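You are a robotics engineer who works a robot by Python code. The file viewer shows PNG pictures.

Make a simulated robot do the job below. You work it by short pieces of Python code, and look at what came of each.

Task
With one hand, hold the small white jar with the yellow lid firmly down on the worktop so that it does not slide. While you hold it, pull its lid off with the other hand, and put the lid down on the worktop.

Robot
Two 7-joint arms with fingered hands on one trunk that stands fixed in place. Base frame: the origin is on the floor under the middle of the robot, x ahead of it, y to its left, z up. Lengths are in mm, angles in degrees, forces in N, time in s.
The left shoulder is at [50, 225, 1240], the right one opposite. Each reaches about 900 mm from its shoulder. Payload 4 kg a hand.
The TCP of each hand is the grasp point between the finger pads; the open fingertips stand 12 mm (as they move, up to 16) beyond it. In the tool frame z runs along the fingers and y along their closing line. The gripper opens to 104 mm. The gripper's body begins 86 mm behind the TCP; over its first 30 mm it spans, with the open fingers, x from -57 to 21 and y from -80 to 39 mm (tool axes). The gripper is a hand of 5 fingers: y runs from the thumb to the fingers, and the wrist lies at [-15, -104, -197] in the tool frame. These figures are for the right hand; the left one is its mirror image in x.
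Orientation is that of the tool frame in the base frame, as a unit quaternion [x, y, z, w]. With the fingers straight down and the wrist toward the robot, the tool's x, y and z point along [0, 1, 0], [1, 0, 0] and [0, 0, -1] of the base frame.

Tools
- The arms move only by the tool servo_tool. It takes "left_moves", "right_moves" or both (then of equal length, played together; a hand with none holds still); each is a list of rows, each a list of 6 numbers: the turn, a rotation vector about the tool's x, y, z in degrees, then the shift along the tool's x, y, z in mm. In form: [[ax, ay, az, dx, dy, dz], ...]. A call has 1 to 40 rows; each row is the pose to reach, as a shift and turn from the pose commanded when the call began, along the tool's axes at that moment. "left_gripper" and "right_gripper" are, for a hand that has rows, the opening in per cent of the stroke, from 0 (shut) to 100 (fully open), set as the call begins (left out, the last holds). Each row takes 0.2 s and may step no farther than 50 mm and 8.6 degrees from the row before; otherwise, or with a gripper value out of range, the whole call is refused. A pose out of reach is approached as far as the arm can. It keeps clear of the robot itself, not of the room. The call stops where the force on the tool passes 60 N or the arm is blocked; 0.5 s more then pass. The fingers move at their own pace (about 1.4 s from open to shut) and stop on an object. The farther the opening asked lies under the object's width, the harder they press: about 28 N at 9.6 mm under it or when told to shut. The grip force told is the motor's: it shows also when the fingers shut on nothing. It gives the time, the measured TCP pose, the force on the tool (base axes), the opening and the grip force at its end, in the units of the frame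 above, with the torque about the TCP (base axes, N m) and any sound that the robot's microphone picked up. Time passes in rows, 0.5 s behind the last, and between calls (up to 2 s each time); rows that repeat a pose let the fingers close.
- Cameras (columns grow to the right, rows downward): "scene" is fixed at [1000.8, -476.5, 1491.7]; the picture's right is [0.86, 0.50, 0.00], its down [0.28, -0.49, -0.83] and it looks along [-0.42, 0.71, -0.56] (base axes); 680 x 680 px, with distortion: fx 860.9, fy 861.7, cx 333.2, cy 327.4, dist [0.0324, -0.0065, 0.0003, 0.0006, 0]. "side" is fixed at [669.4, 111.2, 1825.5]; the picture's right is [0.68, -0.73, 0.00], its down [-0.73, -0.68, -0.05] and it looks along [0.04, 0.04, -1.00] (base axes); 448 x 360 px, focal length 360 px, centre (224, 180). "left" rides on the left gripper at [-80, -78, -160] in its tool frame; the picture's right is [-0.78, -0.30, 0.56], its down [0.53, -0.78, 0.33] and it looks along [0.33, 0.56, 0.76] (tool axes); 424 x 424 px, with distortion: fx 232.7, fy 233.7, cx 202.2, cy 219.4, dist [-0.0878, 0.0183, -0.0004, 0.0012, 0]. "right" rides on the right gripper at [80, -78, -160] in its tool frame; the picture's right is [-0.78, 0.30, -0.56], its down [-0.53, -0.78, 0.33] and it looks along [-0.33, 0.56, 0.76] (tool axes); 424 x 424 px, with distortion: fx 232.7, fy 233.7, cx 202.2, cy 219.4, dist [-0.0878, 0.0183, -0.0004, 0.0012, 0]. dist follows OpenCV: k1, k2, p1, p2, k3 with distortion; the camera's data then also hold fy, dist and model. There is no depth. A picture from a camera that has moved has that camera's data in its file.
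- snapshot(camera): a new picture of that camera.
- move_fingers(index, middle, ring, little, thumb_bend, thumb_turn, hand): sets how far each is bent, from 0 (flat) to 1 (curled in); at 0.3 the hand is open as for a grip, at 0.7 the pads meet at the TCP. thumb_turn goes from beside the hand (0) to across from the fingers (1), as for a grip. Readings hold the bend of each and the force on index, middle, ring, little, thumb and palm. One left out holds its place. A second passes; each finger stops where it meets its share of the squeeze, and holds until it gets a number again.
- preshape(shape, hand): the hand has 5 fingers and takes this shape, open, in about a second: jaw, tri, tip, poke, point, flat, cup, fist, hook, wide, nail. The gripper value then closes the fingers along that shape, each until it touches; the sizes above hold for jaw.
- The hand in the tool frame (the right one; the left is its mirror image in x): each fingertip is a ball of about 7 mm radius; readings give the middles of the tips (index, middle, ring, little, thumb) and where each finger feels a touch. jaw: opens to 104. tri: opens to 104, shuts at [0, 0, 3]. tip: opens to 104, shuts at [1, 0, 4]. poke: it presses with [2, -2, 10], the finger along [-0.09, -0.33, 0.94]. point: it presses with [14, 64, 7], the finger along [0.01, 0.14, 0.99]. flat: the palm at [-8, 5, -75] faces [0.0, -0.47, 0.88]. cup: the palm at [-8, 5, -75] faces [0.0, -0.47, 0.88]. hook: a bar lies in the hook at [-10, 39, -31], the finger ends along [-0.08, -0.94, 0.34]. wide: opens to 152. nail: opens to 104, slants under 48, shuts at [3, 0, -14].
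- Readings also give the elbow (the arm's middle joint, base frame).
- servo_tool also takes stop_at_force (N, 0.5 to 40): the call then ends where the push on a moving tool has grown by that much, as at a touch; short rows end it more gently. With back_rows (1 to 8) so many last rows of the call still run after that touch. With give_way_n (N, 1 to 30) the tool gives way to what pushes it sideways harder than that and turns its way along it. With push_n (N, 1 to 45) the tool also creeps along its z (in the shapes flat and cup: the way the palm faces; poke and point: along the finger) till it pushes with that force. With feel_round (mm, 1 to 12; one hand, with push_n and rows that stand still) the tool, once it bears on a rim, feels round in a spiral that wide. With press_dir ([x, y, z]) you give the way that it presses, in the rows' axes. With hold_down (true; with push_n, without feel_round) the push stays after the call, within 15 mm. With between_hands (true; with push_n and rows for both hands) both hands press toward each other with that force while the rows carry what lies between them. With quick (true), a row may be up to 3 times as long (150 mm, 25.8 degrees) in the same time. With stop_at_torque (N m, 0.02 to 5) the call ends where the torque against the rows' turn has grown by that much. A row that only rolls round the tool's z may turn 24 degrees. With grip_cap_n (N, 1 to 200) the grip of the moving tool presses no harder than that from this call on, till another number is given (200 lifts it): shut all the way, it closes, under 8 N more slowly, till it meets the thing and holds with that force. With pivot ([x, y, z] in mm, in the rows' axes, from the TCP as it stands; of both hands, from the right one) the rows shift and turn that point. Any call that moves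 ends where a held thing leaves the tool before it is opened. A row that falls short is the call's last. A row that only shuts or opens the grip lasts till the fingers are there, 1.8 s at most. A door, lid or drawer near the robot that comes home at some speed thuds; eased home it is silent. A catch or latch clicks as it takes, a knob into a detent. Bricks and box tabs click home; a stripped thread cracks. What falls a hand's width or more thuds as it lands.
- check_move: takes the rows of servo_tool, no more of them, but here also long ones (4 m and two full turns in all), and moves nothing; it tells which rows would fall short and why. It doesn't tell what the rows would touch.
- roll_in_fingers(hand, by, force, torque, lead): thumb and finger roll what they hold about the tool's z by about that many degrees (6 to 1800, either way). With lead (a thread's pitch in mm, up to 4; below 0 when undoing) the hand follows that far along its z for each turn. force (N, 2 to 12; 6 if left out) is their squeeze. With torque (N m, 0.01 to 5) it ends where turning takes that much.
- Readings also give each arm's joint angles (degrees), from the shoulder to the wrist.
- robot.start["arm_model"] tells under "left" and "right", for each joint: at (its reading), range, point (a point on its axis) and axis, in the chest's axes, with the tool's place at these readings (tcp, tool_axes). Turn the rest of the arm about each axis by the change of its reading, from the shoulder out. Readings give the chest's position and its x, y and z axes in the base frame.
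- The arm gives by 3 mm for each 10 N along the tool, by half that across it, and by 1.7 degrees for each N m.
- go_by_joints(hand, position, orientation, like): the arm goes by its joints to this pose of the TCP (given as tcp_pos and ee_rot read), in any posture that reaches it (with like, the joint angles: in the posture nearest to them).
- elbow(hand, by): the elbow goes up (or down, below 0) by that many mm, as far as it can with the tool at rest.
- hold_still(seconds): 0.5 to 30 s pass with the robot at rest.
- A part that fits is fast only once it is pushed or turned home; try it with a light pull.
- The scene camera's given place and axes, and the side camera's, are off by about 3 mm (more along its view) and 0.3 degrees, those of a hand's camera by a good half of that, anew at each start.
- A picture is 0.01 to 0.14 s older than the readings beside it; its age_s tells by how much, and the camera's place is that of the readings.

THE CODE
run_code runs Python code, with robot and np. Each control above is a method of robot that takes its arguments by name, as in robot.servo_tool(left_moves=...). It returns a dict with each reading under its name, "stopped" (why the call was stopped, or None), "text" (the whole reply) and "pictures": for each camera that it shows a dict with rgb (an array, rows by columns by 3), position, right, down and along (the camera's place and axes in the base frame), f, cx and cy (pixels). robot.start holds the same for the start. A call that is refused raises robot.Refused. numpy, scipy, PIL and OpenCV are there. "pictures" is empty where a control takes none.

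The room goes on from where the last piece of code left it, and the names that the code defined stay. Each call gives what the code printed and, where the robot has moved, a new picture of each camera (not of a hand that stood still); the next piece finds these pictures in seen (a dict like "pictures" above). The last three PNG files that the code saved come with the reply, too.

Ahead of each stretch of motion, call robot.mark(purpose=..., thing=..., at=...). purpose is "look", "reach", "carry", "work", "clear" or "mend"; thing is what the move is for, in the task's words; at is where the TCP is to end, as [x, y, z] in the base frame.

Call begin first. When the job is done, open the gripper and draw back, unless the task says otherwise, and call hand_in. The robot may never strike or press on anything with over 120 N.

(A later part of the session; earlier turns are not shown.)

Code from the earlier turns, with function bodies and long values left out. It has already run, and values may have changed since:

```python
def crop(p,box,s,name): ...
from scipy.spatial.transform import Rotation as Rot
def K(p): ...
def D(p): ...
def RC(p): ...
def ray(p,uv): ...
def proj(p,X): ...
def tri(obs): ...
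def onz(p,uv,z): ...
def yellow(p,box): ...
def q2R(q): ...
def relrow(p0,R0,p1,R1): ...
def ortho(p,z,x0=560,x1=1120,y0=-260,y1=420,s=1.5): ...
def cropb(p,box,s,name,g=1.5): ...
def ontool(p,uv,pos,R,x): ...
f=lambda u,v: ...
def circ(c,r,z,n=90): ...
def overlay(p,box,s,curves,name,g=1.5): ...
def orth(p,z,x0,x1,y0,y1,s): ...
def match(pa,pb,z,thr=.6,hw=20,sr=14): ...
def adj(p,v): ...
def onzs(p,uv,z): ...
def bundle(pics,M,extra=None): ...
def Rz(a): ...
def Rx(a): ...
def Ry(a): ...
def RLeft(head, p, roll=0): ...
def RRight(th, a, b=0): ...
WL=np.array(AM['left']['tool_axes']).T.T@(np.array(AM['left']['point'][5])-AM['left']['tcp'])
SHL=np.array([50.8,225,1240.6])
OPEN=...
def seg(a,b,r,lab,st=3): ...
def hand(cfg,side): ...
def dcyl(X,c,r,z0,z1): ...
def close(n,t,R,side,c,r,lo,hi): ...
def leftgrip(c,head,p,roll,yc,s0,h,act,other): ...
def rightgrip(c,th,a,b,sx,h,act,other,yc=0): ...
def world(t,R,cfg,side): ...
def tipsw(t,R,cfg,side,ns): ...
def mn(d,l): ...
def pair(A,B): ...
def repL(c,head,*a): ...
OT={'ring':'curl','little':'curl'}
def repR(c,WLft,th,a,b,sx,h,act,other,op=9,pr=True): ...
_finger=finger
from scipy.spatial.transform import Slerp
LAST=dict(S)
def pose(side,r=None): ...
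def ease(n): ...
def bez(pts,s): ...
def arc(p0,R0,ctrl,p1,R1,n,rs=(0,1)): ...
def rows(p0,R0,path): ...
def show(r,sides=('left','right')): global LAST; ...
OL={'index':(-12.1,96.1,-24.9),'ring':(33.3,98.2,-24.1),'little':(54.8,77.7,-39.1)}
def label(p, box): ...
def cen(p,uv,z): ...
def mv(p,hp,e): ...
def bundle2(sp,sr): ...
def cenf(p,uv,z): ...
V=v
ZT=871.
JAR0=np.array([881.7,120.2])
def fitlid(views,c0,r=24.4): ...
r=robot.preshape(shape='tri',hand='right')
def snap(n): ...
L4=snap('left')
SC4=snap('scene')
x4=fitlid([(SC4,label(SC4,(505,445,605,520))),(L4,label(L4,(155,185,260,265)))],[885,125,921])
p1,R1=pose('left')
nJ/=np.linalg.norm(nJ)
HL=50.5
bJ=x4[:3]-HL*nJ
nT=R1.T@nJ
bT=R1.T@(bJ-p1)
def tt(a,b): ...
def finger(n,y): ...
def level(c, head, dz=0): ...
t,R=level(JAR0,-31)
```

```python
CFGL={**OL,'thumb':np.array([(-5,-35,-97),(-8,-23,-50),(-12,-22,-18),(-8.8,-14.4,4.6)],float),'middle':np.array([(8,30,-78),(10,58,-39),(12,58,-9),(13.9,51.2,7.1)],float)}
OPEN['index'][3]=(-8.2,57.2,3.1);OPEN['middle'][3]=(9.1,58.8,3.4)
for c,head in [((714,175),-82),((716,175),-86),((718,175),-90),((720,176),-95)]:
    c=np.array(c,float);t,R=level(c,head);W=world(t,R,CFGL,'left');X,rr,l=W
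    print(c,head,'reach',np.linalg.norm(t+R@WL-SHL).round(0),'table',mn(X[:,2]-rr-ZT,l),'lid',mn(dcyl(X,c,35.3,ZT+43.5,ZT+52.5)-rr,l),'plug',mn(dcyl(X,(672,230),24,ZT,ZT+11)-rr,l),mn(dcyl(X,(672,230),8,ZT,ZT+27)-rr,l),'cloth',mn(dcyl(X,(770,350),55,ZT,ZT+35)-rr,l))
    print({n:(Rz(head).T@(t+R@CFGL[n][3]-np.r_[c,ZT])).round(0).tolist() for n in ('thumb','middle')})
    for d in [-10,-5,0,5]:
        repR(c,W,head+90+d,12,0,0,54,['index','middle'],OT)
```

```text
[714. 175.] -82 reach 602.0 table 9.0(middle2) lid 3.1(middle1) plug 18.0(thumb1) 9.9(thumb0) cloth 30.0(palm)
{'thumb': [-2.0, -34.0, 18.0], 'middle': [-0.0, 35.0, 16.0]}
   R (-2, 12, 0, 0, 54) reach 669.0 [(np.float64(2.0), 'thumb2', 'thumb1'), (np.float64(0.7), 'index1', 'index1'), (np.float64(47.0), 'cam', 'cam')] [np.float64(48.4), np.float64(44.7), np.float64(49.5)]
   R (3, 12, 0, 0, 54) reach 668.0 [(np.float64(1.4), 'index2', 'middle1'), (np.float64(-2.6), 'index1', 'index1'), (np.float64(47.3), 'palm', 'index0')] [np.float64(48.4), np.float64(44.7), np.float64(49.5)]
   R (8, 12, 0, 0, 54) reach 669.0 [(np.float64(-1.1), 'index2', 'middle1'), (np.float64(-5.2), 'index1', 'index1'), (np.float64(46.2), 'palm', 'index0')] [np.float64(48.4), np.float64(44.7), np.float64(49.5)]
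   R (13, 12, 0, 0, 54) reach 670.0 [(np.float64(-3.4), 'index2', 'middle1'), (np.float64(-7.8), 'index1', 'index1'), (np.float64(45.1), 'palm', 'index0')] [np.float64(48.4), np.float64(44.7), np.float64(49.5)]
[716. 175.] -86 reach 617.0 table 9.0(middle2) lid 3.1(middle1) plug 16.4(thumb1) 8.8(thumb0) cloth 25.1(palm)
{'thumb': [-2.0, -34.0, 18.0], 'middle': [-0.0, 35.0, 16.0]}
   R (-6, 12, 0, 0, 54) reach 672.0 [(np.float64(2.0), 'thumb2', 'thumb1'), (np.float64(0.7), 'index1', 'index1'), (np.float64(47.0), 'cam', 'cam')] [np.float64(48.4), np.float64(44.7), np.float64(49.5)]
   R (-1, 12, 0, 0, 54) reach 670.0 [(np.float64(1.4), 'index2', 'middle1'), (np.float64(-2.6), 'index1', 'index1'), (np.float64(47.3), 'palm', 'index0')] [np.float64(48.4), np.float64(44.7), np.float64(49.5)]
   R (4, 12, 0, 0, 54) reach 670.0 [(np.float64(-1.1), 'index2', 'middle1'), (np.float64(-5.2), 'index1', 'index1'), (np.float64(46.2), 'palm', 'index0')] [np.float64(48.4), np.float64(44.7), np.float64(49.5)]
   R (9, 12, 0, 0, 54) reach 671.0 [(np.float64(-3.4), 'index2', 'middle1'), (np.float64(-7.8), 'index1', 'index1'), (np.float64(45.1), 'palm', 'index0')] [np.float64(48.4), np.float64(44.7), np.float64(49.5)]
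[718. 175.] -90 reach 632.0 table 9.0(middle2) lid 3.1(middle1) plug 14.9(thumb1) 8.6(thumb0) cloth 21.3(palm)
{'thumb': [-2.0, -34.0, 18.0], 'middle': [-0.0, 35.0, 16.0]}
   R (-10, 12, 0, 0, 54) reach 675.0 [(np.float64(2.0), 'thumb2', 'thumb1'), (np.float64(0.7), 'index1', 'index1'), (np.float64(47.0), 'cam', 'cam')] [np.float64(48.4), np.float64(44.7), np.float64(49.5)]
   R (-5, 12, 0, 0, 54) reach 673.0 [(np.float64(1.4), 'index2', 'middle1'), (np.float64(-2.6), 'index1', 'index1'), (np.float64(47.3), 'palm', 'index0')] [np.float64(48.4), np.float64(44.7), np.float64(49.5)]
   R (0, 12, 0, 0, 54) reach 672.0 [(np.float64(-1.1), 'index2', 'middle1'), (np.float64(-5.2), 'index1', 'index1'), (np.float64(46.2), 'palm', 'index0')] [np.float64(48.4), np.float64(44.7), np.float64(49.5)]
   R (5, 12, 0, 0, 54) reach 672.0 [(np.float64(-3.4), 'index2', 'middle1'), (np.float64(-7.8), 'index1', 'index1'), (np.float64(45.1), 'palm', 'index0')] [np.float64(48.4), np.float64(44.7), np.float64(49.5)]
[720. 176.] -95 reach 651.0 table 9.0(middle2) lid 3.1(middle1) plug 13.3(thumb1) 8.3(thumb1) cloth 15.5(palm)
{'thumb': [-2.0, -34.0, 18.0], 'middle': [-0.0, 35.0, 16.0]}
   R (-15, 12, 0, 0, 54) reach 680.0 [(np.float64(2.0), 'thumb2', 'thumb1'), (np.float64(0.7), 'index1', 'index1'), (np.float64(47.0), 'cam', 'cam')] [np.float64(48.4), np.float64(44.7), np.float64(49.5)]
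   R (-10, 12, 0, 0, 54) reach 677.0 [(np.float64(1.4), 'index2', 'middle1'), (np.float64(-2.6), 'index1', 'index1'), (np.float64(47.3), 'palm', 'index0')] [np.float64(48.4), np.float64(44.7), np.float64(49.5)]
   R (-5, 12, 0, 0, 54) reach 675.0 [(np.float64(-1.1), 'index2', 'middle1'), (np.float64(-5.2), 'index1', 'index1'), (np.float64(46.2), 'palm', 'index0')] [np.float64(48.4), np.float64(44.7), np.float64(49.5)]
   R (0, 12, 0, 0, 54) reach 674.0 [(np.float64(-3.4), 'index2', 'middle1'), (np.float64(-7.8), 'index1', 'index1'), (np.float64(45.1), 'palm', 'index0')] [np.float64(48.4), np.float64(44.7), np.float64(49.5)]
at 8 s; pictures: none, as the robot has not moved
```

```python
out=[]
for head in [-76,-82]:
    c=np.array([715,175.]);t,R=level(c,head);W=world(t,R,CFGL,'left')
    print(head,'plug',mn(dcyl(W[0],(672,230),8,ZT,ZT+27)-W[1],W[2]))
    for d in [-15,-10,-5]:
        for a in [12,18]:
            for sx in [3,6]:
                repR(c,W,head+90+d,a,0,sx,54,['index','middle'],OT,op=8)
```

```text
-76 plug 12.4(thumb0)
   R (-1, 12, 0, 3, 54) reach 668.0 [(np.float64(1.6), 'thumb2', 'thumb1'), (np.float64(2.5), 'thumb2', 'thumb1'), (np.float64(48.1), 'cam', 'cam')] [np.float64(48.5), np.float64(44.6), np.float64(49.5)]
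   R (-1, 12, 0, 6, 54) reach 666.0 [(np.float64(3.3), 'thumb2', 'thumb1'), (np.float64(4.1), 'thumb2', 'thumb1'), (np.float64(48.9), 'cam', 'cam')] [np.float64(48.6), np.float64(44.5), np.float64(49.5)]
   R (-1, 18, 0, 3, 54) reach 659.0 [(np.float64(1.5), 'thumb2', 'thumb1'), (np.float64(2.4), 'thumb2', 'thumb1'), (np.float64(56.2), 'palm', 'index0')] [np.float64(49.5), np.float64(44.0), np.float64(49.6)]
   R (-1, 18, 0, 6, 54) reach 657.0 [(np.float64(3.1), 'thumb2', 'thumb1'), (np.float64(4.0), 'thumb2', 'thumb1'), (np.float64(58.2), 'palm', 'index0')] [np.float64(49.6), np.float64(43.9), np.float64(49.6)]
   R (4, 12, 0, 3, 54) reach 668.0 [(np.float64(3.7), 'thumb2', 'thumb1'), (np.float64(3.5), 'index1', 'index1'), (np.float64(48.1), 'cam', 'cam')] [np.float64(48.5), np.float64(44.6), np.float64(49.5)]
   R (4, 12, 0, 6, 54) reach 666.0 [(np.float64(5.7), 'thumb2', 'thumb1'), (np.float64(6.2), 'index1', 'index1'), (np.float64(49.3), 'cam', 'cam')] [np.float64(48.6), np.float64(44.5), np.float64(49.5)]
   R (4, 18, 0, 3, 54) reach 661.0 [(np.float64(3.5), 'thumb2', 'thumb1'), (np.float64(4.7), 'index1', 'index1'), (np.float64(54.7), 'palm', 'index0')] [np.float64(49.5), np.float64(44.0), np.float64(49.6)]
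   R (4, 18, 0, 6, 54) reach 659.0 [(np.float64(5.5), 'thumb2', 'thumb1'), (np.float64(6.6), 'thumb2', 'thumb1'), (np.float64(56.6), 'palm', 'index0')] [np.float64(49.6), np.float64(43.9), np.float64(49.6)]
   R (9, 12, 0, 3, 54) reach 669.0 [(np.float64(3.6), 'index2', 'middle1'), (np.float64(-0.0), 'index1', 'index1'), (np.float64(48.9), 'palm', 'index0')] [np.float64(48.5), np.float64(44.6), np.float64(49.5)]
   R (9, 12, 0, 6, 54) reach 668.0 [(np.float64(5.7), 'index2', 'middle1'), (np.float64(2.4), 'index1', 'index1'), (np.float64(50.5), 'palm', 'index0')] [np.float64(48.6), np.float64(44.5), np.float64(49.5)]
   R (9, 18, 0, 3, 54) reach 663.0 [(np.float64(4.0), 'index2', 'middle1'), (np.float64(1.0), 'index1', 'index1'), (np.float64(53.1), 'palm', 'index0')] [np.float64(49.5), np.float64(44.0), np.float64(49.6)]
   R (9, 18, 0, 6, 54) reach 663.0 [(np.float64(6.0), 'index2', 'middle1'), (np.float64(3.5), 'index1', 'index1'), (np.float64(55.0), 'palm', 'index0')] [np.float64(49.6), np.float64(43.9), np.float64(49.6)]
-82 plug 9.7(thumb0)
   R (-7, 12, 0, 3, 54) reach 669.0 [(np.float64(1.6), 'thumb2', 'thumb1'), (np.float64(2.5), 'thumb2', 'thumb1'), (np.float64(48.1), 'cam', 'cam')] [np.float64(48.5), np.float64(44.6), np.float64(49.5)]
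   R (-7, 12, 0, 6, 54) reach 667.0 [(np.float64(3.3), 'thumb2', 'thumb1'), (np.float64(4.1), 'thumb2', 'thumb1'), (np.float64(48.9), 'cam', 'cam')] [np.float64(48.6), np.float64(44.5), np.float64(49.5)]
   R (-7, 18, 0, 3, 54) reach 658.0 [(np.float64(1.5), 'thumb2', 'thumb1'), (np.float64(2.4), 'thumb2', 'thumb1'), (np.float64(56.2), 'palm', 'index0')] [np.float64(49.5), np.float64(44.0), np.float64(49.6)]
   R (-7, 18, 0, 6, 54) reach 657.0 [(np.float64(3.1), 'thumb2', 'thumb1'), (np.float64(4.0), 'thumb2', 'thumb1'), (np.float64(58.2), 'palm', 'index0')] [np.float64(49.6), np.float64(43.9), np.float64(49.6)]
   R (-2, 12, 0, 3, 54) reach 668.0 [(np.float64(3.7), 'thumb2', 'thumb1'), (np.float64(3.5), 'index1', 'index1'), (np.float64(48.1), 'cam', 'cam')] [np.float64(48.5), np.float64(44.6), np.float64(49.5)]
   R (-2, 12, 0, 6, 54) reach 666.0 [(np.float64(5.7), 'thumb2', 'thumb1'), (np.float64(6.2), 'index1', 'index1'), (np.float64(49.3), 'cam', 'cam')] [np.float64(48.6), np.float64(44.5), np.float64(49.5)]
   R (-2, 18, 0, 3, 54) reach 659.0 [(np.float64(3.5), 'thumb2', 'thumb1'), (np.float64(4.7), 'index1', 'index1'), (np.float64(54.7), 'palm', 'index0')] [np.float64(49.5), np.float64(44.0), np.float64(49.6)]
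   R (-2, 18, 0, 6, 54) reach 657.0 [(np.float64(5.5), 'thumb2', 'thumb1'), (np.float64(6.6), 'thumb2', 'thumb1'), (np.float64(56.6), 'palm', 'index0')] [np.float64(49.6), np.float64(43.9), np.float64(49.6)]
   R (3, 12, 0, 3, 54) reach 668.0 [(np.float64(3.6), 'index2', 'middle1'), (np.float64(-0.0), 'index1', 'index1'), (np.float64(48.9), 'palm', 'index0')] [np.float64(48.5), np.float64(44.6), np.float64(49.5)]
   R (3, 12, 0, 6, 54) reach 666.0 [(np.float64(5.7), 'index2', 'middle1'), (np.float64(2.4), 'index1', 'index1'), (np.float64(50.5), 'palm', 'index0')] [np.float64(48.6), np.float64(44.5), np.float64(49.5)]
   R (3, 18, 0, 3, 54) reach 660.0 [(np.float64(4.0), 'index2', 'middle1'), (np.float64(1.0), 'index1', 'index1'), (np.float64(53.1), 'palm', 'index0')] [np.float64(49.5), np.float64(44.0), np.float64(49.6)]
   R (3, 18, 0, 6, 54) reach 659.0 [(np.float64(6.0), 'index2', 'middle1'), (np.float64(3.5), 'index1', 'index1'), (np.float64(55.0), 'palm', 'index0')] [np.float64(49.6), np.float64(43.9), np.float64(49.6)]
at 8 s; pictures: none, as the robot has not moved
```

```python
CJ=np.array([715,175.]);HEAD=-76
pl,Rl=pose('left');pr,Rr=pose('right')
tE,RE=level(CJ,HEAD,5)
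n=12;b0=pl+Rl@bT;b1=np.r_[CJ,ZT+5]
_,Rlev=level(JAR0,-30.6)
pathL=[]
bp=arc(b0,Rl,[b0+[-8,2,28],b1+[8,-2,22]],b1,RE,n)
for (b,_),s in zip(bp,ease(n)):
    k=np.clip(s/.35,0,1);k=3*k*k-2*k**3
    Ri=Rz((HEAD+30.6)*s)@Slerp([0,1],Rot.from_matrix([Rl,Rlev]))(k).as_matrix()
    pathL.append((b-Ri@bT,Ri))
tG,RG,cfgG=rightgrip(CJ,4,12,0,6,54,['index','middle'],OT)
hov=tG+np.array([0,-8,55.])
pathR=arc(pr,Rr,[hov+[-15,-70,70]],hov,RG,n)
cfgO={**OT,'index':51,'middle':51,'thumb':-51}
for (a,A),(b,B) in zip(pathL,pathR):
    W=world(a,A,CFGL,'left');W2=world(b,B,cfgO,'right')
    print((a+A@bT).round(0),np.linalg.norm(a+A@WL-SHL).round(0),round(pair(W,W2)[0]),mn(dcyl(W[0],(672,230),8,ZT,ZT+27)-W[1],W[2]),mn(W[0][:,2]-W[1]-ZT,W[2]))
rwL=rows(pl,Rl,pathL);rwR=rows(pr,Rr,pathR)
ck=robot.check_move(left_moves=rwL,right_moves=rwR);print(ck['text'])
ck=robot.check_move(left_moves=rwL+[relrow(pl,Rl,*level(CJ,HEAD))],right_moves=rwR+[relrow(pr,Rr,tG,RG)]);print(ck['text'])
```

```text
[880. 124. 880.] 668.0 208 81.3(wrist) 14.1(middle2)
[871. 127. 886.] 655.0 191 72.6(wrist) 20.3(middle2)
[857. 131. 890.] 639.0 172 59.7(wrist) 25.7(middle2)
[840. 136. 892.] 623.0 156 46.9(wrist) 29.9(middle2)
[820. 142. 894.] 609.0 144 40.0(wrist) 31.8(middle2)
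[800. 149. 894.] 597.0 135 38.7(wrist) 32.2(middle2)
[780. 155. 893.] 587.0 116 36.3(palm) 31.5(middle2)
[761. 161. 892.] 581.0 102 35.2(palm) 29.7(middle2)
[744. 166. 889.] 578.0 85 35.1(palm) 27.0(middle2)
[729. 171. 885.] 578.0 57 28.1(thumb0) 23.3(middle2)
[719. 174. 881.] 579.0 35 21.7(thumb0) 18.7(middle2)
[715. 175. 876.] 582.0 25 16.8(thumb0) 14.0(middle2)
rows 12 max step 22.1 6.8
rows 12 max step 43.5 1.4
every row is in reach
left fingertips at the last pose, as now bent (base frame): [[783.0, 194.0, 943.0], [750.0, 185.0, 893.0], [793.0, 223.0, 910.0], [774.0, 247.0, 898.0], [682.0, 169.0, 895.0]]
right fingertips at the last pose, as now bent (base frame): [[772.0, 173.0, 979.0], [774.0, 157.0, 975.0], [709.0, 125.0, 1024.0], [708.0, 113.0, 1028.0], [656.0, 157.0, 978.0]]
every row is in reach
left fingertips at the last pose, as now bent (base frame): [[783.0, 194.0, 938.0], [750.0, 185.0, 888.0], [793.0, 223.0, 905.0], [774.0, 247.0, 893.0], [682.0, 169.0, 890.0]]
right fingertips at the last pose, as now bent (base frame): [[772.0, 181.0, 924.0], [774.0, 165.0, 920.0], [709.0, 133.0, 969.0], [708.0, 121.0, 973.0], [656.0, 165.0, 923.0]]
at 8 s; pictures: scene, side
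```

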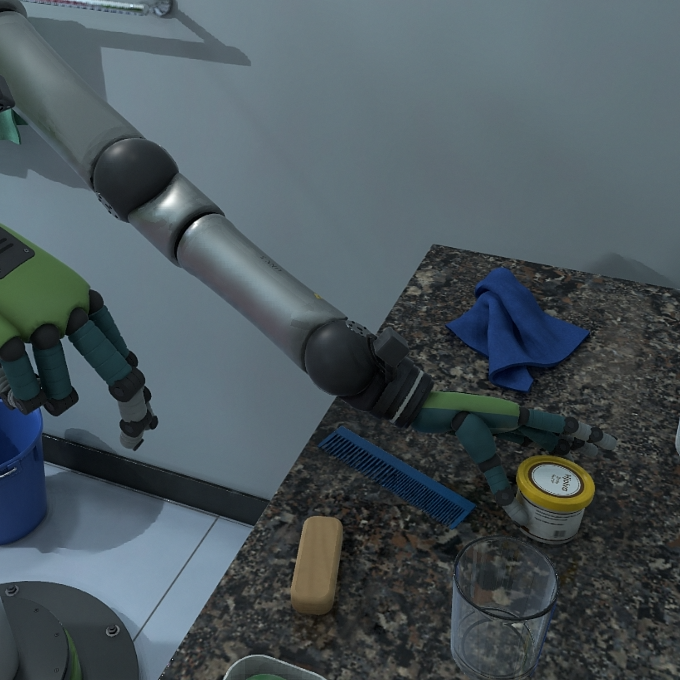

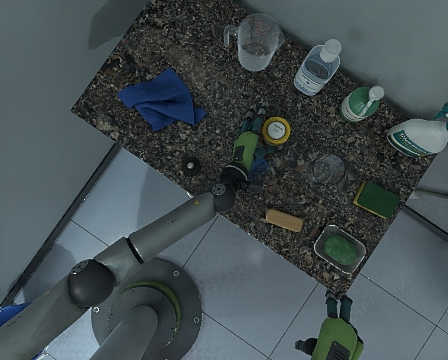

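```python
robot.mark(purpose='carry',thing='small white jar',at=level(CJ,HEAD)[0].round(0).tolist())
r=robot.servo_tool(left_moves=rwL,right_moves=rwR,right_gripper=85);show(r);print(tE,hov)
```

```text
time_s: 11.4
left_tcp_pos: [698.2, 179.3, 896.0]
left_ee_rot: [0.661, 0.611, -0.207, 0.383]
left_wrist_force: [0.3, 0.5, 1.2]
left_ft_torque: [0.04, -0.13, 0.0]
left_finger_gap: 100.4
left_gripper_force: 10.5
left_shape: fingers
left_bend: [0.0, 0.35, 0.0, 0.0, 0.84, 1.0]
left_finger forces: [0.0, 10.5, 0.0, 0.0, 10.1, 0.0]
left_fingertips: [[-12.1, 96.1, -24.9], [13.9, 51.6, 6.4], [33.3, 98.2, -24.1], [54.8, 77.7, -39.1], [-9.3, -15.9, 5.6]]
left_touch: [-, [12.1, 47.7, 7.4], -, -, [-7.7, -10.8, 4.5]]
left_joint angles: [73.5, 43.0, -108.6, 69.1, 50.1, 14.9, 86.4]
left_elbow: [305.9, 449.5, 1158.3]
right_tcp_pos: [713.2, 157.5, 979.4]
right_ee_rot: [0.679, 0.727, 0.071, -0.077]
right_wrist_force: [0.0, -0.5, 0.8]
right_ft_torque: [0.03, -0.02, 0.01]
right_finger_gap: 88.6
right_gripper_force: 0.0
right_shape: tri
right_bend: [0.36, 0.36, 0.95, 0.96, 0.36, 0.98]
right_finger forces: [0.0, 0.0, 0.1, 0.1, 0.0, 0.0]
right_fingertips: [[7.9, 51.7, 3.8], [-7.6, 50.2, 4.1], [-25.1, -7.4, -54.9], [-37.9, -8.0, -62.4], [-0.2, -52.3, 3.3]]
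right_joint angles: [76.2, -11.1, -72.3, 39.7, 45.3, -58.8, 53.8]
right_elbow: [380.6, -138.5, 1165.1]
left joints allow a turn about the tool's z of: [50.0, -130.0]
right joints allow a turn about the tool's z of: [20.0, -50.0]
[695.93021333 178.42851392 894.25554959] [715.41853884 161.0146157  980.        ]
at 11 s; pictures: scene, right, left, side
```

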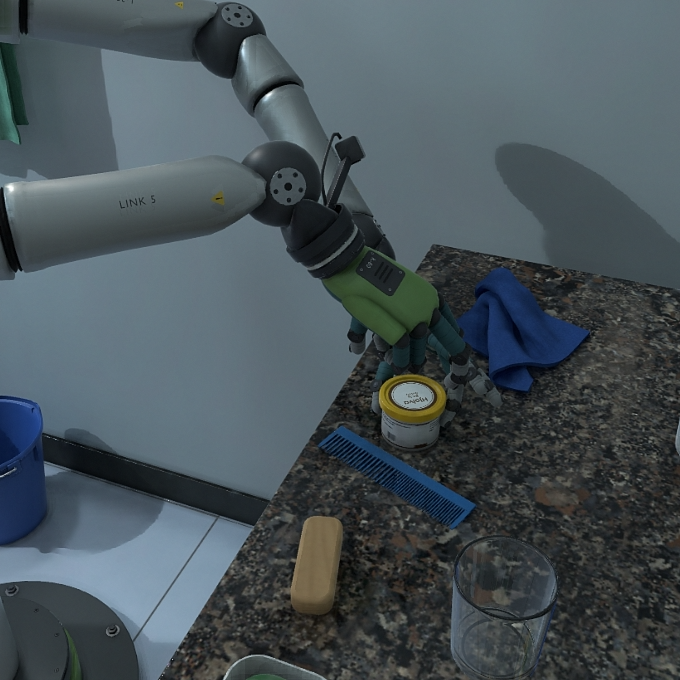

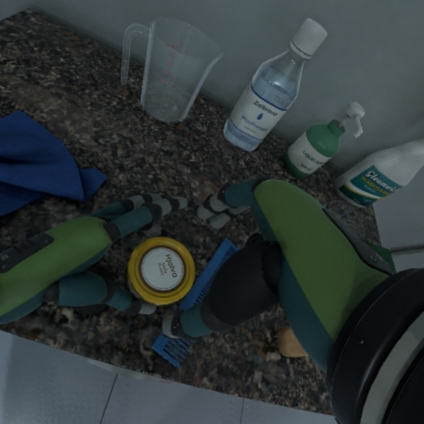

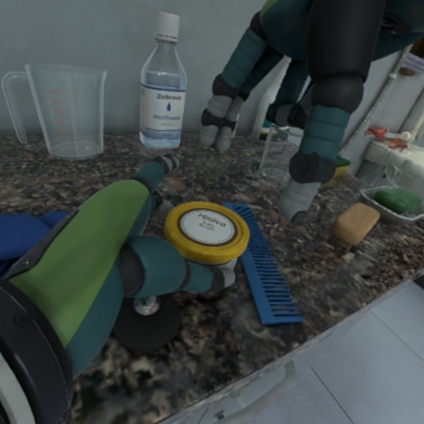

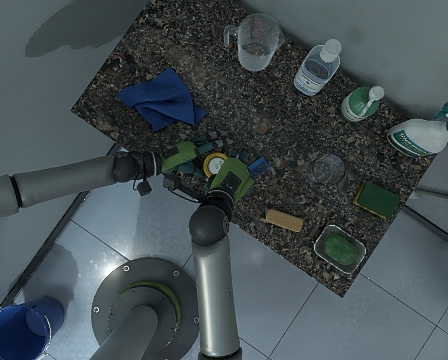

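```python
L5=snap('left');SC5=snap('scene');R5=snap('right')
vs=[(SC5,label(SC5,(370,365,455,430))),(L5,label(L5,(155,185,260,275))),(R5,label(R5,(120,228,205,312)))]
x5=fitlid(vs,[715,175,926]);fitlid(vs[:2],[715,175,926]);fitlid(vs[1:],[715,175,926]);fitlid(vs[::2],[715,175,926])
p1,R1=pose('left')
nJ=np.array([x5[3],x5[4],1.]);nJ/=np.linalg.norm(nJ);bJ=x5[:3]-HL*nJ;print('base',bJ,'lowest',bJ[2]-30*np.hypot(*nJ[:2]))
print(R1.T@nJ,R1.T@(bJ-p1),nT,bT)
cropb(L5,(90,130,310,350),4,'a.png',1.6)
cropb(SC5,(340,310,520,470),6,'b.png',1.6)
cropb(R5,(40,170,260,370),5,'c.png',1.9)
```

```text
centre [717.8 175.7 921.8] tilt [0.9 0.2] r 24.7 rms 0.38
centre [718.  175.4 921.9] tilt [ 0.7 -0.2] r 24.5 rms 0.18
centre [716.5 176.3 923.2] tilt [ 1.9 -0.6] r 24.8 rms 0.26
centre [717.5 176.5 921. ] tilt [-0.1  0.7] r 25.0 rms 0.18
base [716.96524661 175.57545612 871.325347  ] lowest 870.8230400650536
[-0.73704902  0.26943764 -0.61980811] [19.02903652 11.73377246 21.7958611 ] [-0.74157319  0.2493762  -0.6228007 ] [14.48405352 13.77576346 17.58172622]
at 11 s; pictures: a.png, b.png, c.png
```

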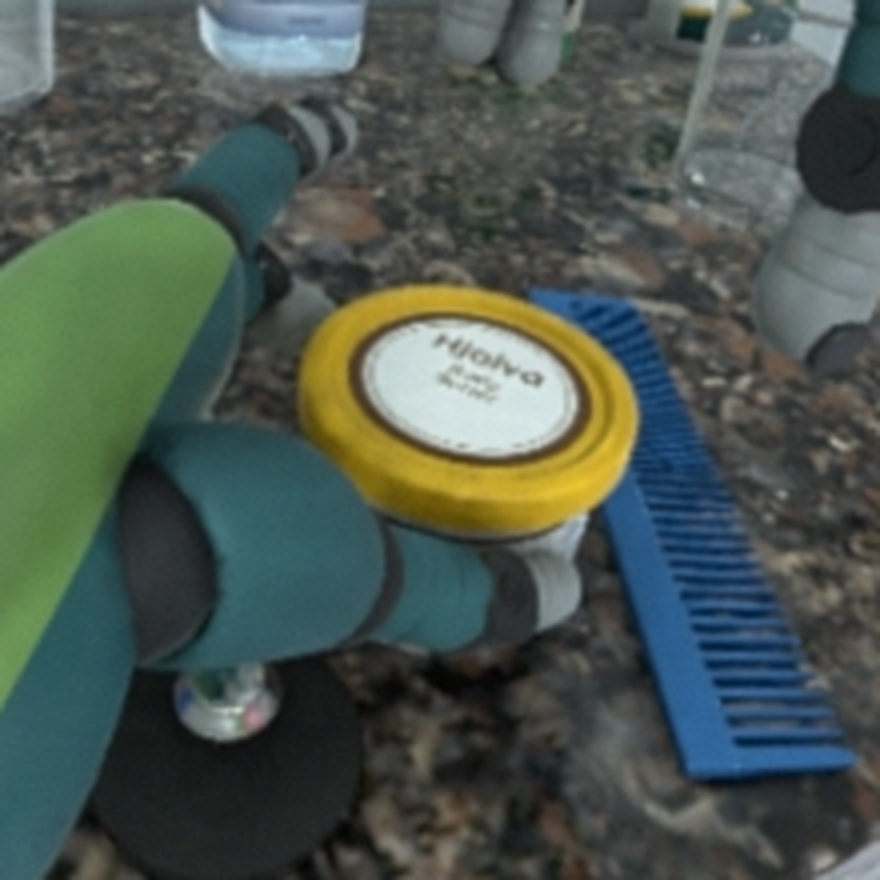

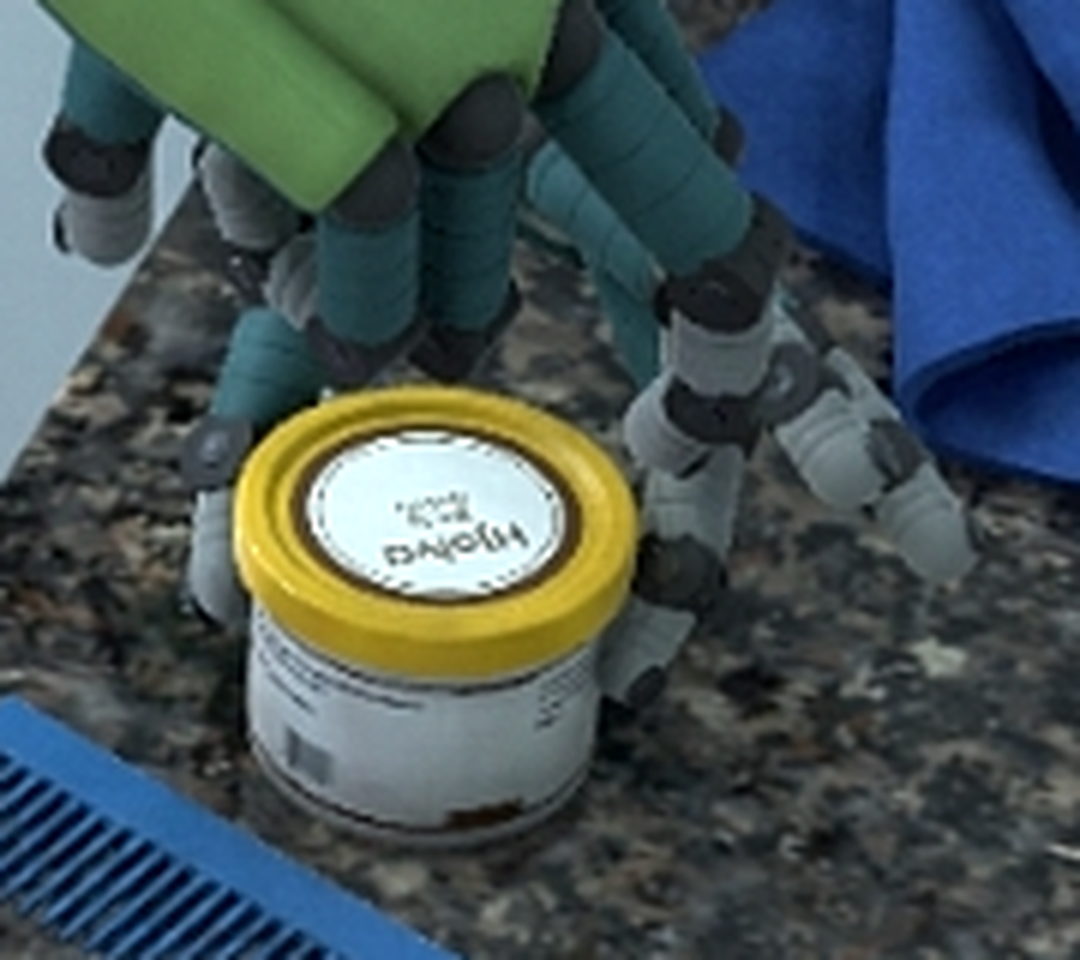

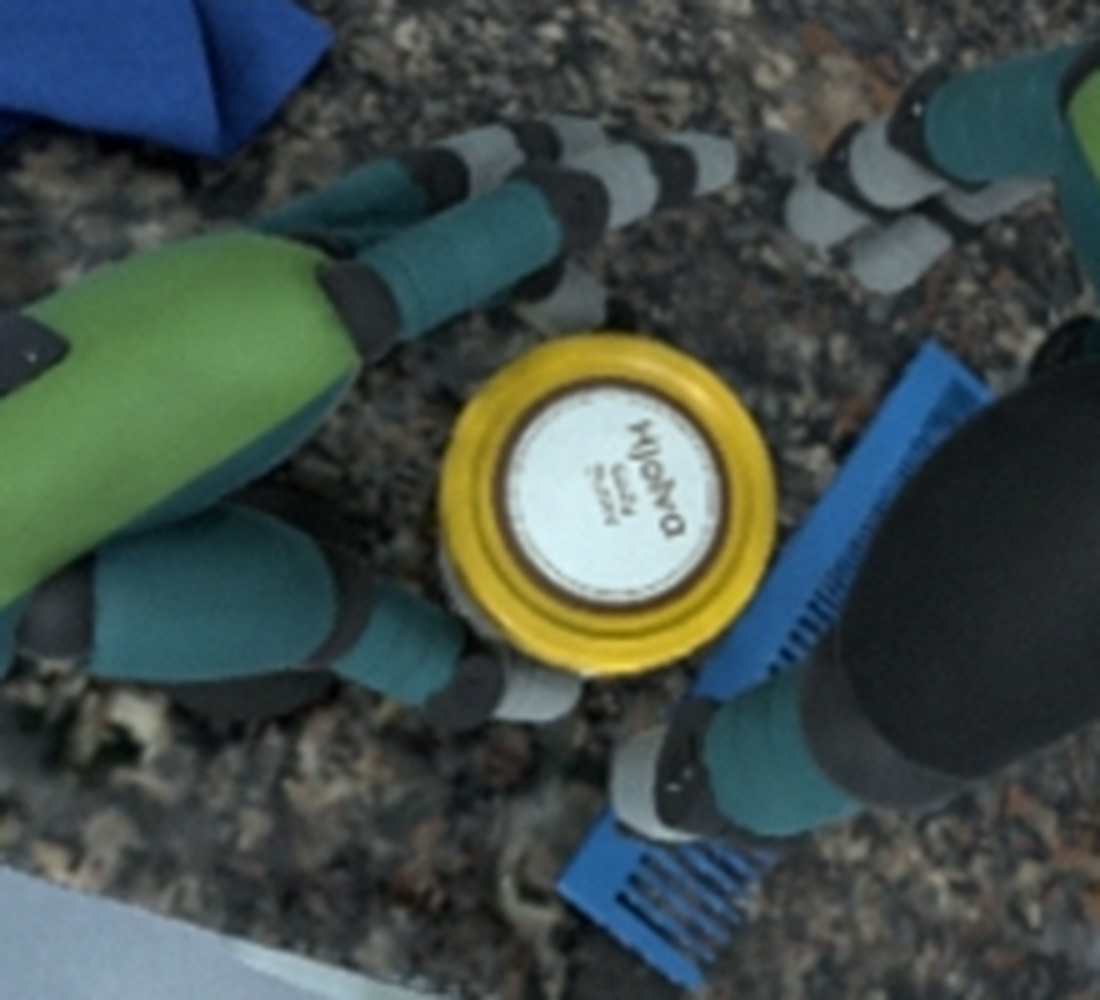

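```python
pl,Rl=pose('left')
robot.mark(purpose='work',thing='small white jar',at=(pl-[0,0,7]).round(0).tolist())
dn=Rl.T@np.array([0,0,-1.])
r=robot.servo_tool(left_moves=[[0,0,0]+list(dn*d) for d in (2,4,6,7)],stop_at_force=12);show(r)
```

```text
time_s: 12.4
left_tcp_pos: [697.4, 179.6, 894.8]
left_ee_rot: [0.661, 0.609, -0.206, 0.386]
left_wrist_force: [-0.5, 0.9, 6.9]
left_ft_torque: [0.0, -0.21, -0.02]
left_finger_gap: 100.2
left_gripper_force: 10.3
left_shape: fingers
left_bend: [0.0, 0.35, 0.0, 0.0, 0.84, 1.0]
left_finger forces: [0.0, 9.7, 0.1, 0.1, 10.2, 0.0]
left_fingertips: [[-12.1, 96.1, -24.9], [13.1, 51.5, 7.7], [33.3, 98.2, -24.1], [54.8, 77.7, -39.1], [-10.9, -14.1, 5.0]]
left_touch: [-, [11.0, 47.9, 6.4], -, -, [-8.9, -10.6, 5.3]]
left_joint angles: [72.7, 42.9, -108.0, 68.5, 50.0, 15.6, 85.9]
left_elbow: [304.3, 449.2, 1153.7]
right_tcp_pos: [712.7, 157.3, 979.6]
right_ee_rot: [0.679, 0.727, 0.071, -0.077]
right_wrist_force: [-0.2, 0.2, -0.1]
right_ft_torque: [0.0, 0.0, 0.0]
right_finger_gap: 88.6
right_gripper_force: 0.0
right_shape: tri
right_bend: [0.36, 0.36, 0.95, 0.96, 0.36, 0.98]
right_finger forces: [0.1, 0.0, 0.0, 0.1, 0.1, 0.0]
right_fingertips: [[7.9, 51.7, 3.8], [-7.6, 50.2, 4.1], [-25.1, -7.4, -54.9], [-37.9, -8.0, -62.4], [-0.2, -52.3, 3.3]]
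right_joint angles: [76.2, -11.0, -72.3, 39.9, 45.2, -58.9, 53.9]
right_elbow: [381.5, -139.5, 1165.7]
left joints allow a turn about the tool's z of: [50.0, -130.0]
at 12 s; pictures: scene, side
```

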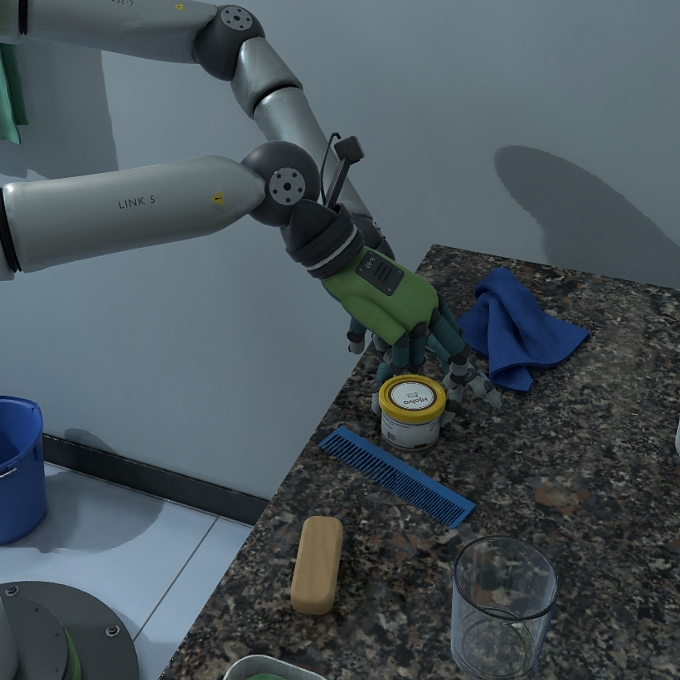

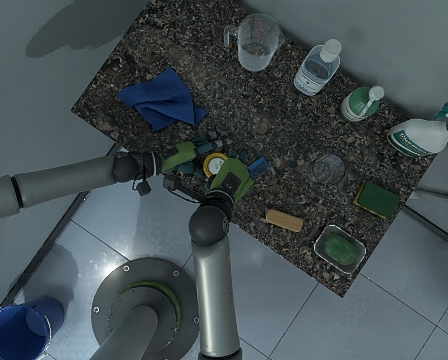

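```python
L6=snap('left');SC6=snap('scene');R6=snap('right')
vs=[(SC6,label(SC6,(370,365,455,430))),(L6,label(L6,(155,185,260,275))),(R6,label(R6,(120,228,205,312)))]
x6=fitlid(vs,[715,175,926]);fitlid(vs[:2],[715,175,926]);fitlid(vs[::2],[715,175,926])
p1,R1=pose('left');CJ=x6[:2].copy()
def upd(cfg,r):
    c=dict(cfg)
    for n,k in (('middle',1),('thumb',4)):
        J=cfg[n].copy();d=np.array(r['left_fingertips'][k])-J[3];c[n]=J+np.array([0,.4,.75,1])[:,None]*d
    return c
cf=upd(CFGL,LAST)
print({n:(p1+R1@cf[n][3]-np.r_[CJ,ZT]).round(1).tolist() for n in ('thumb','middle')})
for dz in (0,-6):
    W=world(p1+[0,0,dz],R1,cf,'left');X,rr,l=W
    print(dz,'lid',[mn((dcyl(X,CJ,35.3,ZT+43.5,ZT+52.5)-rr)[np.char.startswith(l,n)],l[np.char.startswith(l,n)]) for n in('thumb','middle')],'plug',mn(dcyl(X,(672,230),8,ZT,ZT+27)-rr,l))
    for th in (0,5,10):
        for sx in (6,10):
            repR(CJ,W,th,12,0,sx,54,['index','middle'],OT,op=8)
cur=[(p1+cf[n]@R1.T,(255,0,255)) for n in ('thumb','middle')]+[(p1+finger('index',cf['index'])@R1.T,(255,0,255)),(circ(CJ,35.3,914.5),(255,0,0))]
overlay(SC6,(340,310,520,470),6,cur,'a.png');overlay(R6,(40,170,260,370),5,cur,'b.png',1.9);overlay(L6,(90,130,310,350),4,cur,'c.png')
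```

```text
centre [717.6 176.2 921.3] tilt [0.6 0.3] r 24.6 rms 0.52
centre [717.1 175.3 921.5] tilt [ 0.6 -0. ] r 24.4 rms 0.41
centre [717.8 177.  920.8] tilt [-0.1  0.1] r 24.7 rms 0.18
{'thumb': [-34.7, -8.0, 25.2], 'middle': [33.3, 8.1, 22.7]}
0 lid ['3.0(thumb1)', '-0.4(middle1)'] plug 16.9(thumb0)
   R (0, 12, 0, 6, 54) reach 669.0 [(np.float64(-1.2), 'thumb2', 'thumb1'), (np.float64(-1.0), 'thumb2', 'thumb1'), (np.float64(48.1), 'cam', 'cam')] [np.float64(48.6), np.float64(44.5), np.float64(49.5)]
   R (0, 12, 0, 10, 54) reach 667.0 [(np.float64(2.1), 'thumb2', 'thumb1'), (np.float64(2.0), 'thumb2', 'thumb1'), (np.float64(49.4), 'cam', 'cam')] [np.float64(48.6), np.float64(44.4), np.float64(49.4)]
   R (5, 12, 0, 6, 54) reach 669.0 [(np.float64(1.8), 'thumb2', 'thumb1'), (np.float64(2.3), 'thumb2', 'thumb1'), (np.float64(47.2), 'palm', 'index0')] [np.float64(48.6), np.float64(44.5), np.float64(49.5)]
   R (5, 12, 0, 10, 54) reach 668.0 [(np.float64(5.1), 'thumb2', 'thumb2'), (np.float64(5.5), 'thumb2', 'thumb1'), (np.float64(49.7), 'palm', 'index0')] [np.float64(48.6), np.float64(44.4), np.float64(49.4)]
   R (10, 12, 0, 6, 54) reach 671.0 [(np.float64(0.5), 'index2', 'middle1'), (np.float64(3.0), 'index1', 'index1'), (np.float64(45.7), 'palm', 'index0')] [np.float64(48.6), np.float64(44.5), np.float64(49.5)]
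   R (10, 12, 0, 10, 54) reach 670.0 [(np.float64(3.1), 'index2', 'middle1'), (np.float64(6.6), 'index1', 'index1'), (np.float64(48.2), 'palm', 'index0')] [np.float64(48.6), np.float64(44.4), np.float64(49.4)]
-6 lid ['6.0(thumb1)', '2.0(middle1)'] plug 11.6(thumb0)
   R (0, 12, 0, 6, 54) reach 669.0 [(np.float64(3.0), 'thumb2', 'thumb1'), (np.float64(3.4), 'thumb2', 'thumb1'), (np.float64(52.3), 'cam', 'cam')] [np.float64(48.6), np.float64(44.5), np.float64(49.5)]
   R (0, 12, 0, 10, 54) reach 667.0 [(np.float64(5.7), 'thumb2', 'thumb1'), (np.float64(5.8), 'thumb2', 'thumb1'), (np.float64(53.6), 'cam', 'cam')] [np.float64(48.6), np.float64(44.4), np.float64(49.4)]
   R (5, 12, 0, 6, 54) reach 669.0 [(np.float64(5.5), 'thumb2', 'thumb1'), (np.float64(5.6), 'index1', 'index1'), (np.float64(51.9), 'palm', 'index0')] [np.float64(48.6), np.float64(44.5), np.float64(49.5)]
   R (5, 12, 0, 10, 54) reach 668.0 [(np.float64(8.5), 'thumb2', 'thumb1'), (np.float64(8.9), 'thumb2', 'thumb1'), (np.float64(54.3), 'palm', 'index0')] [np.float64(48.6), np.float64(44.4), np.float64(49.4)]
   R (10, 12, 0, 6, 54) reach 671.0 [(np.float64(5.0), 'index2', 'middle1'), (np.float64(1.7), 'index1', 'index1'), (np.float64(50.6), 'palm', 'index0')] [np.float64(48.6), np.float64(44.5), np.float64(49.5)]
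   R (10, 12, 0, 10, 54) reach 670.0 [(np.float64(7.6), 'index2', 'middle1'), (np.float64(5.4), 'index1', 'index2'), (np.float64(52.9), 'palm', 'index0')] [np.float64(48.6), np.float64(44.4), np.float64(49.4)]
at 12 s; pictures: a.png, b.png, c.png
```

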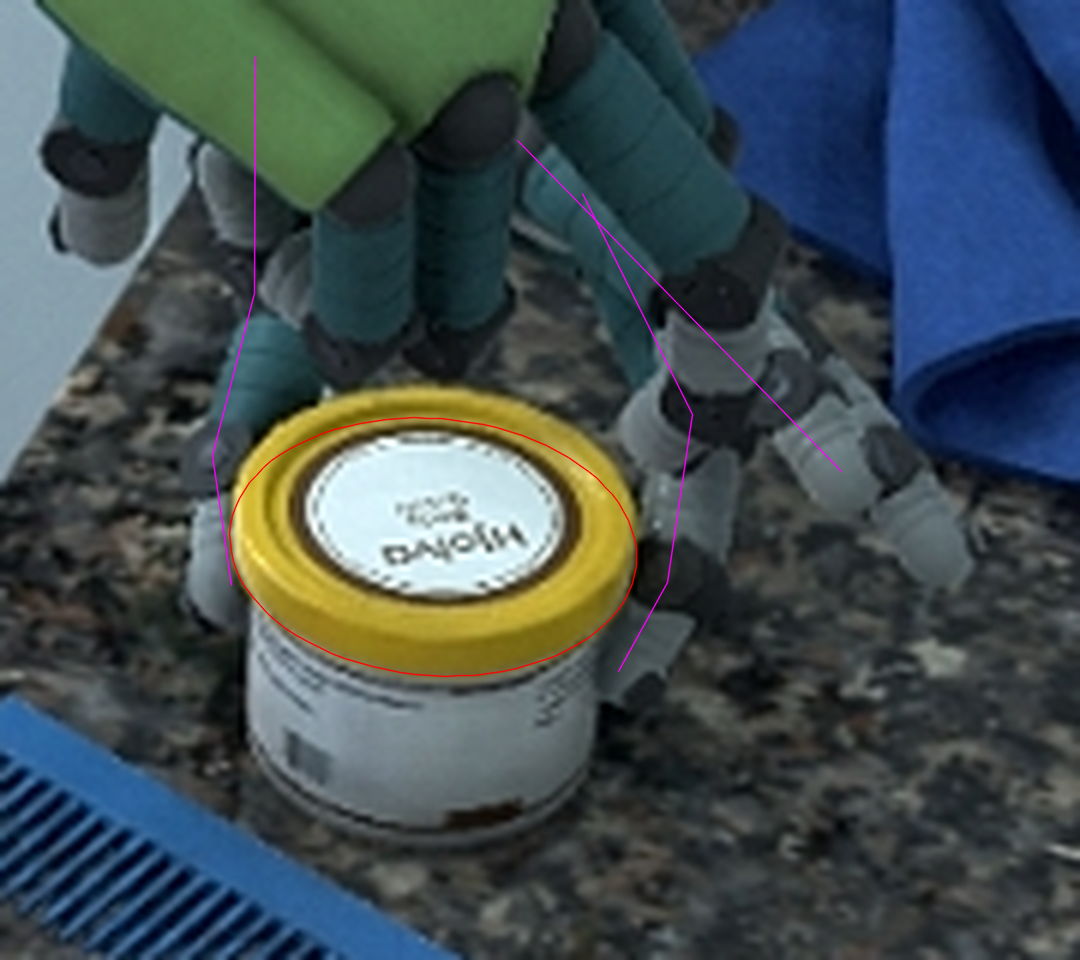

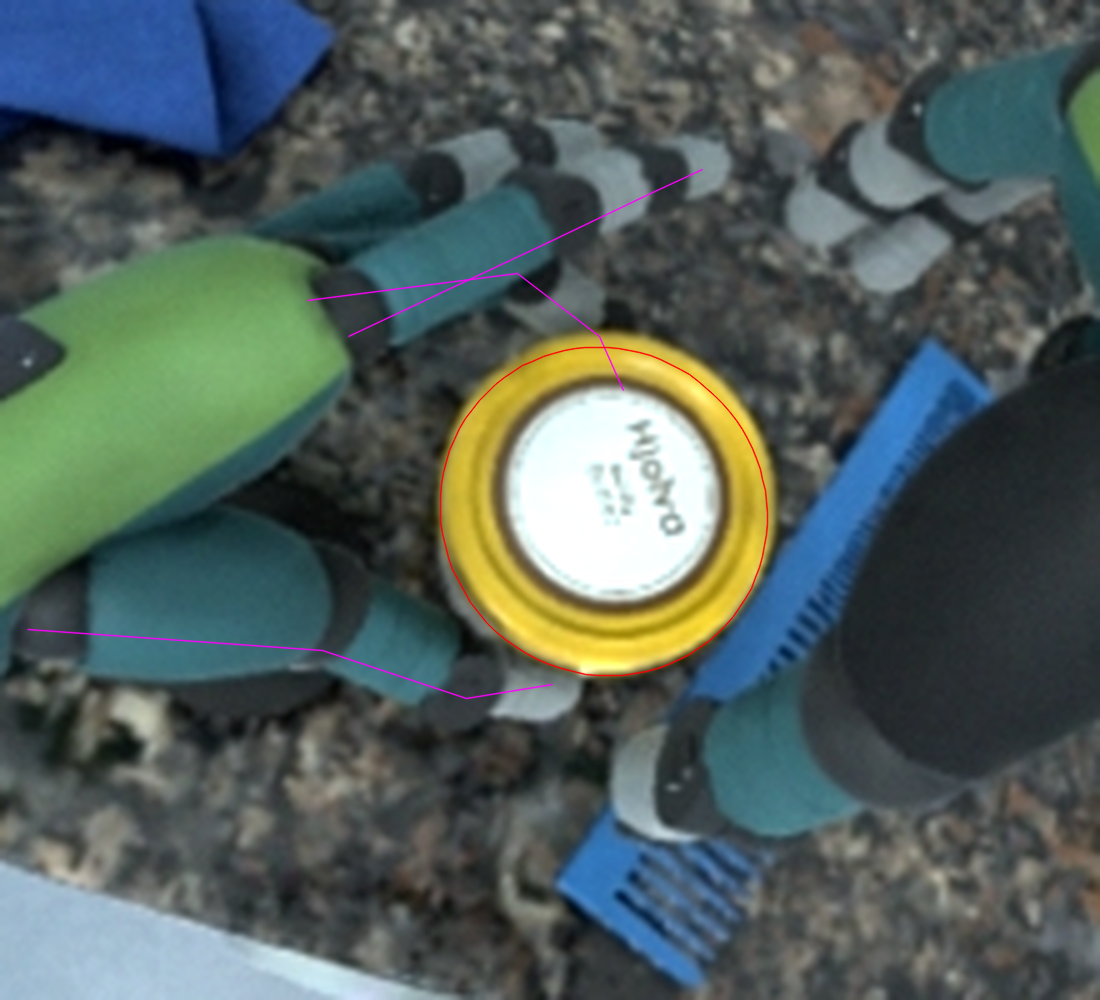

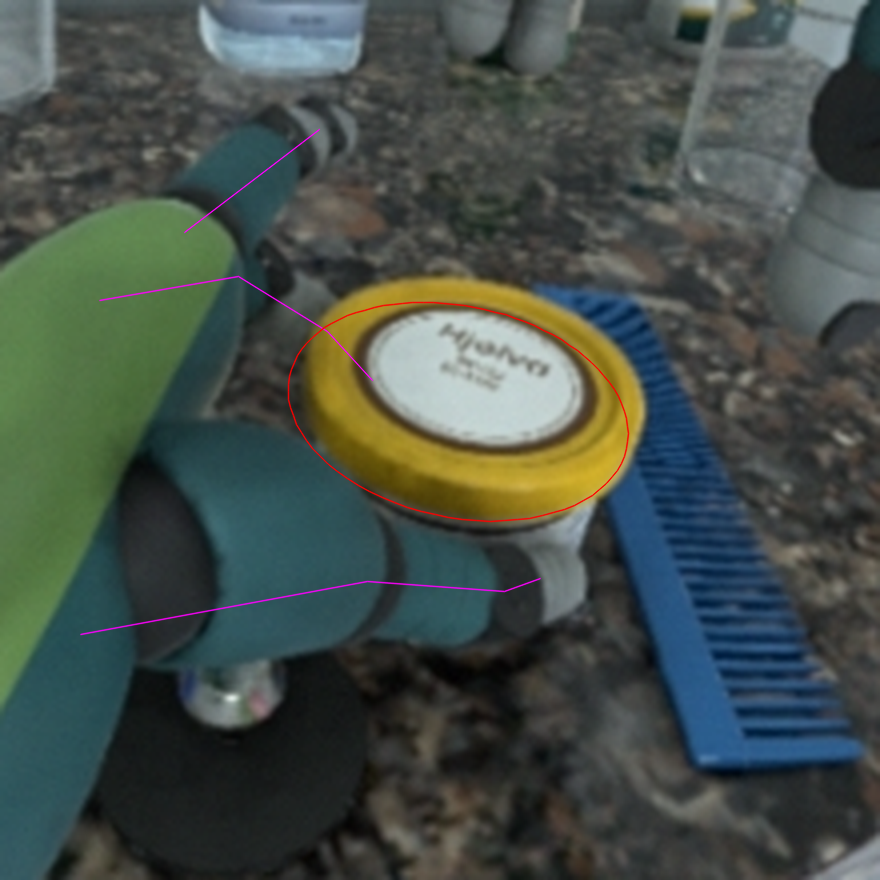

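```python
pl,Rl=pose('left');dn=Rl.T@np.array([0,0,-1.])
robot.mark(purpose='work',thing='small white jar',at=pl.round(0).tolist())
r=robot.servo_tool(left_moves=[[0]*6]*5,push_n=15,press_dir=[float(v) for v in dn],hold_down=True);show(r,['left'])
```

```text
time_s: 13.8
left_tcp_pos: [696.9, 179.9, 889.3]
left_ee_rot: [0.662, 0.608, -0.205, 0.388]
left_wrist_force: [-0.1, 1.1, 9.2]
left_mean force: [-0.75, 1.51, 9.42]
left_still pressing with: 15
left_ft_torque: [-0.05, -0.25, 0.02]
left_finger_gap: 98.9
left_gripper_force: 10.6
left_shape: fingers
left_bend: [0.0, 0.34, 0.0, 0.0, 0.85, 1.0]
left_finger forces: [0.0, 10.0, 0.0, 0.0, 10.4, 0.1]
left_fingertips: [[-12.1, 96.1, -24.9], [13.1, 51.5, 7.7], [33.3, 98.2, -24.1], [54.8, 77.7, -39.1], [-11.6, -13.5, 3.3]]
left_touch: [-, [11.6, 47.8, 7.7], -, -, [-10.1, -9.0, 3.9]]
left_joint angles: [71.9, 42.5, -107.7, 67.7, 50.0, 16.1, 85.7]
left_elbow: [305.3, 446.1, 1148.8]
left joints allow a turn about the tool's z of: [50.0, -130.0]
at 14 s; pictures: scene, left, side
```

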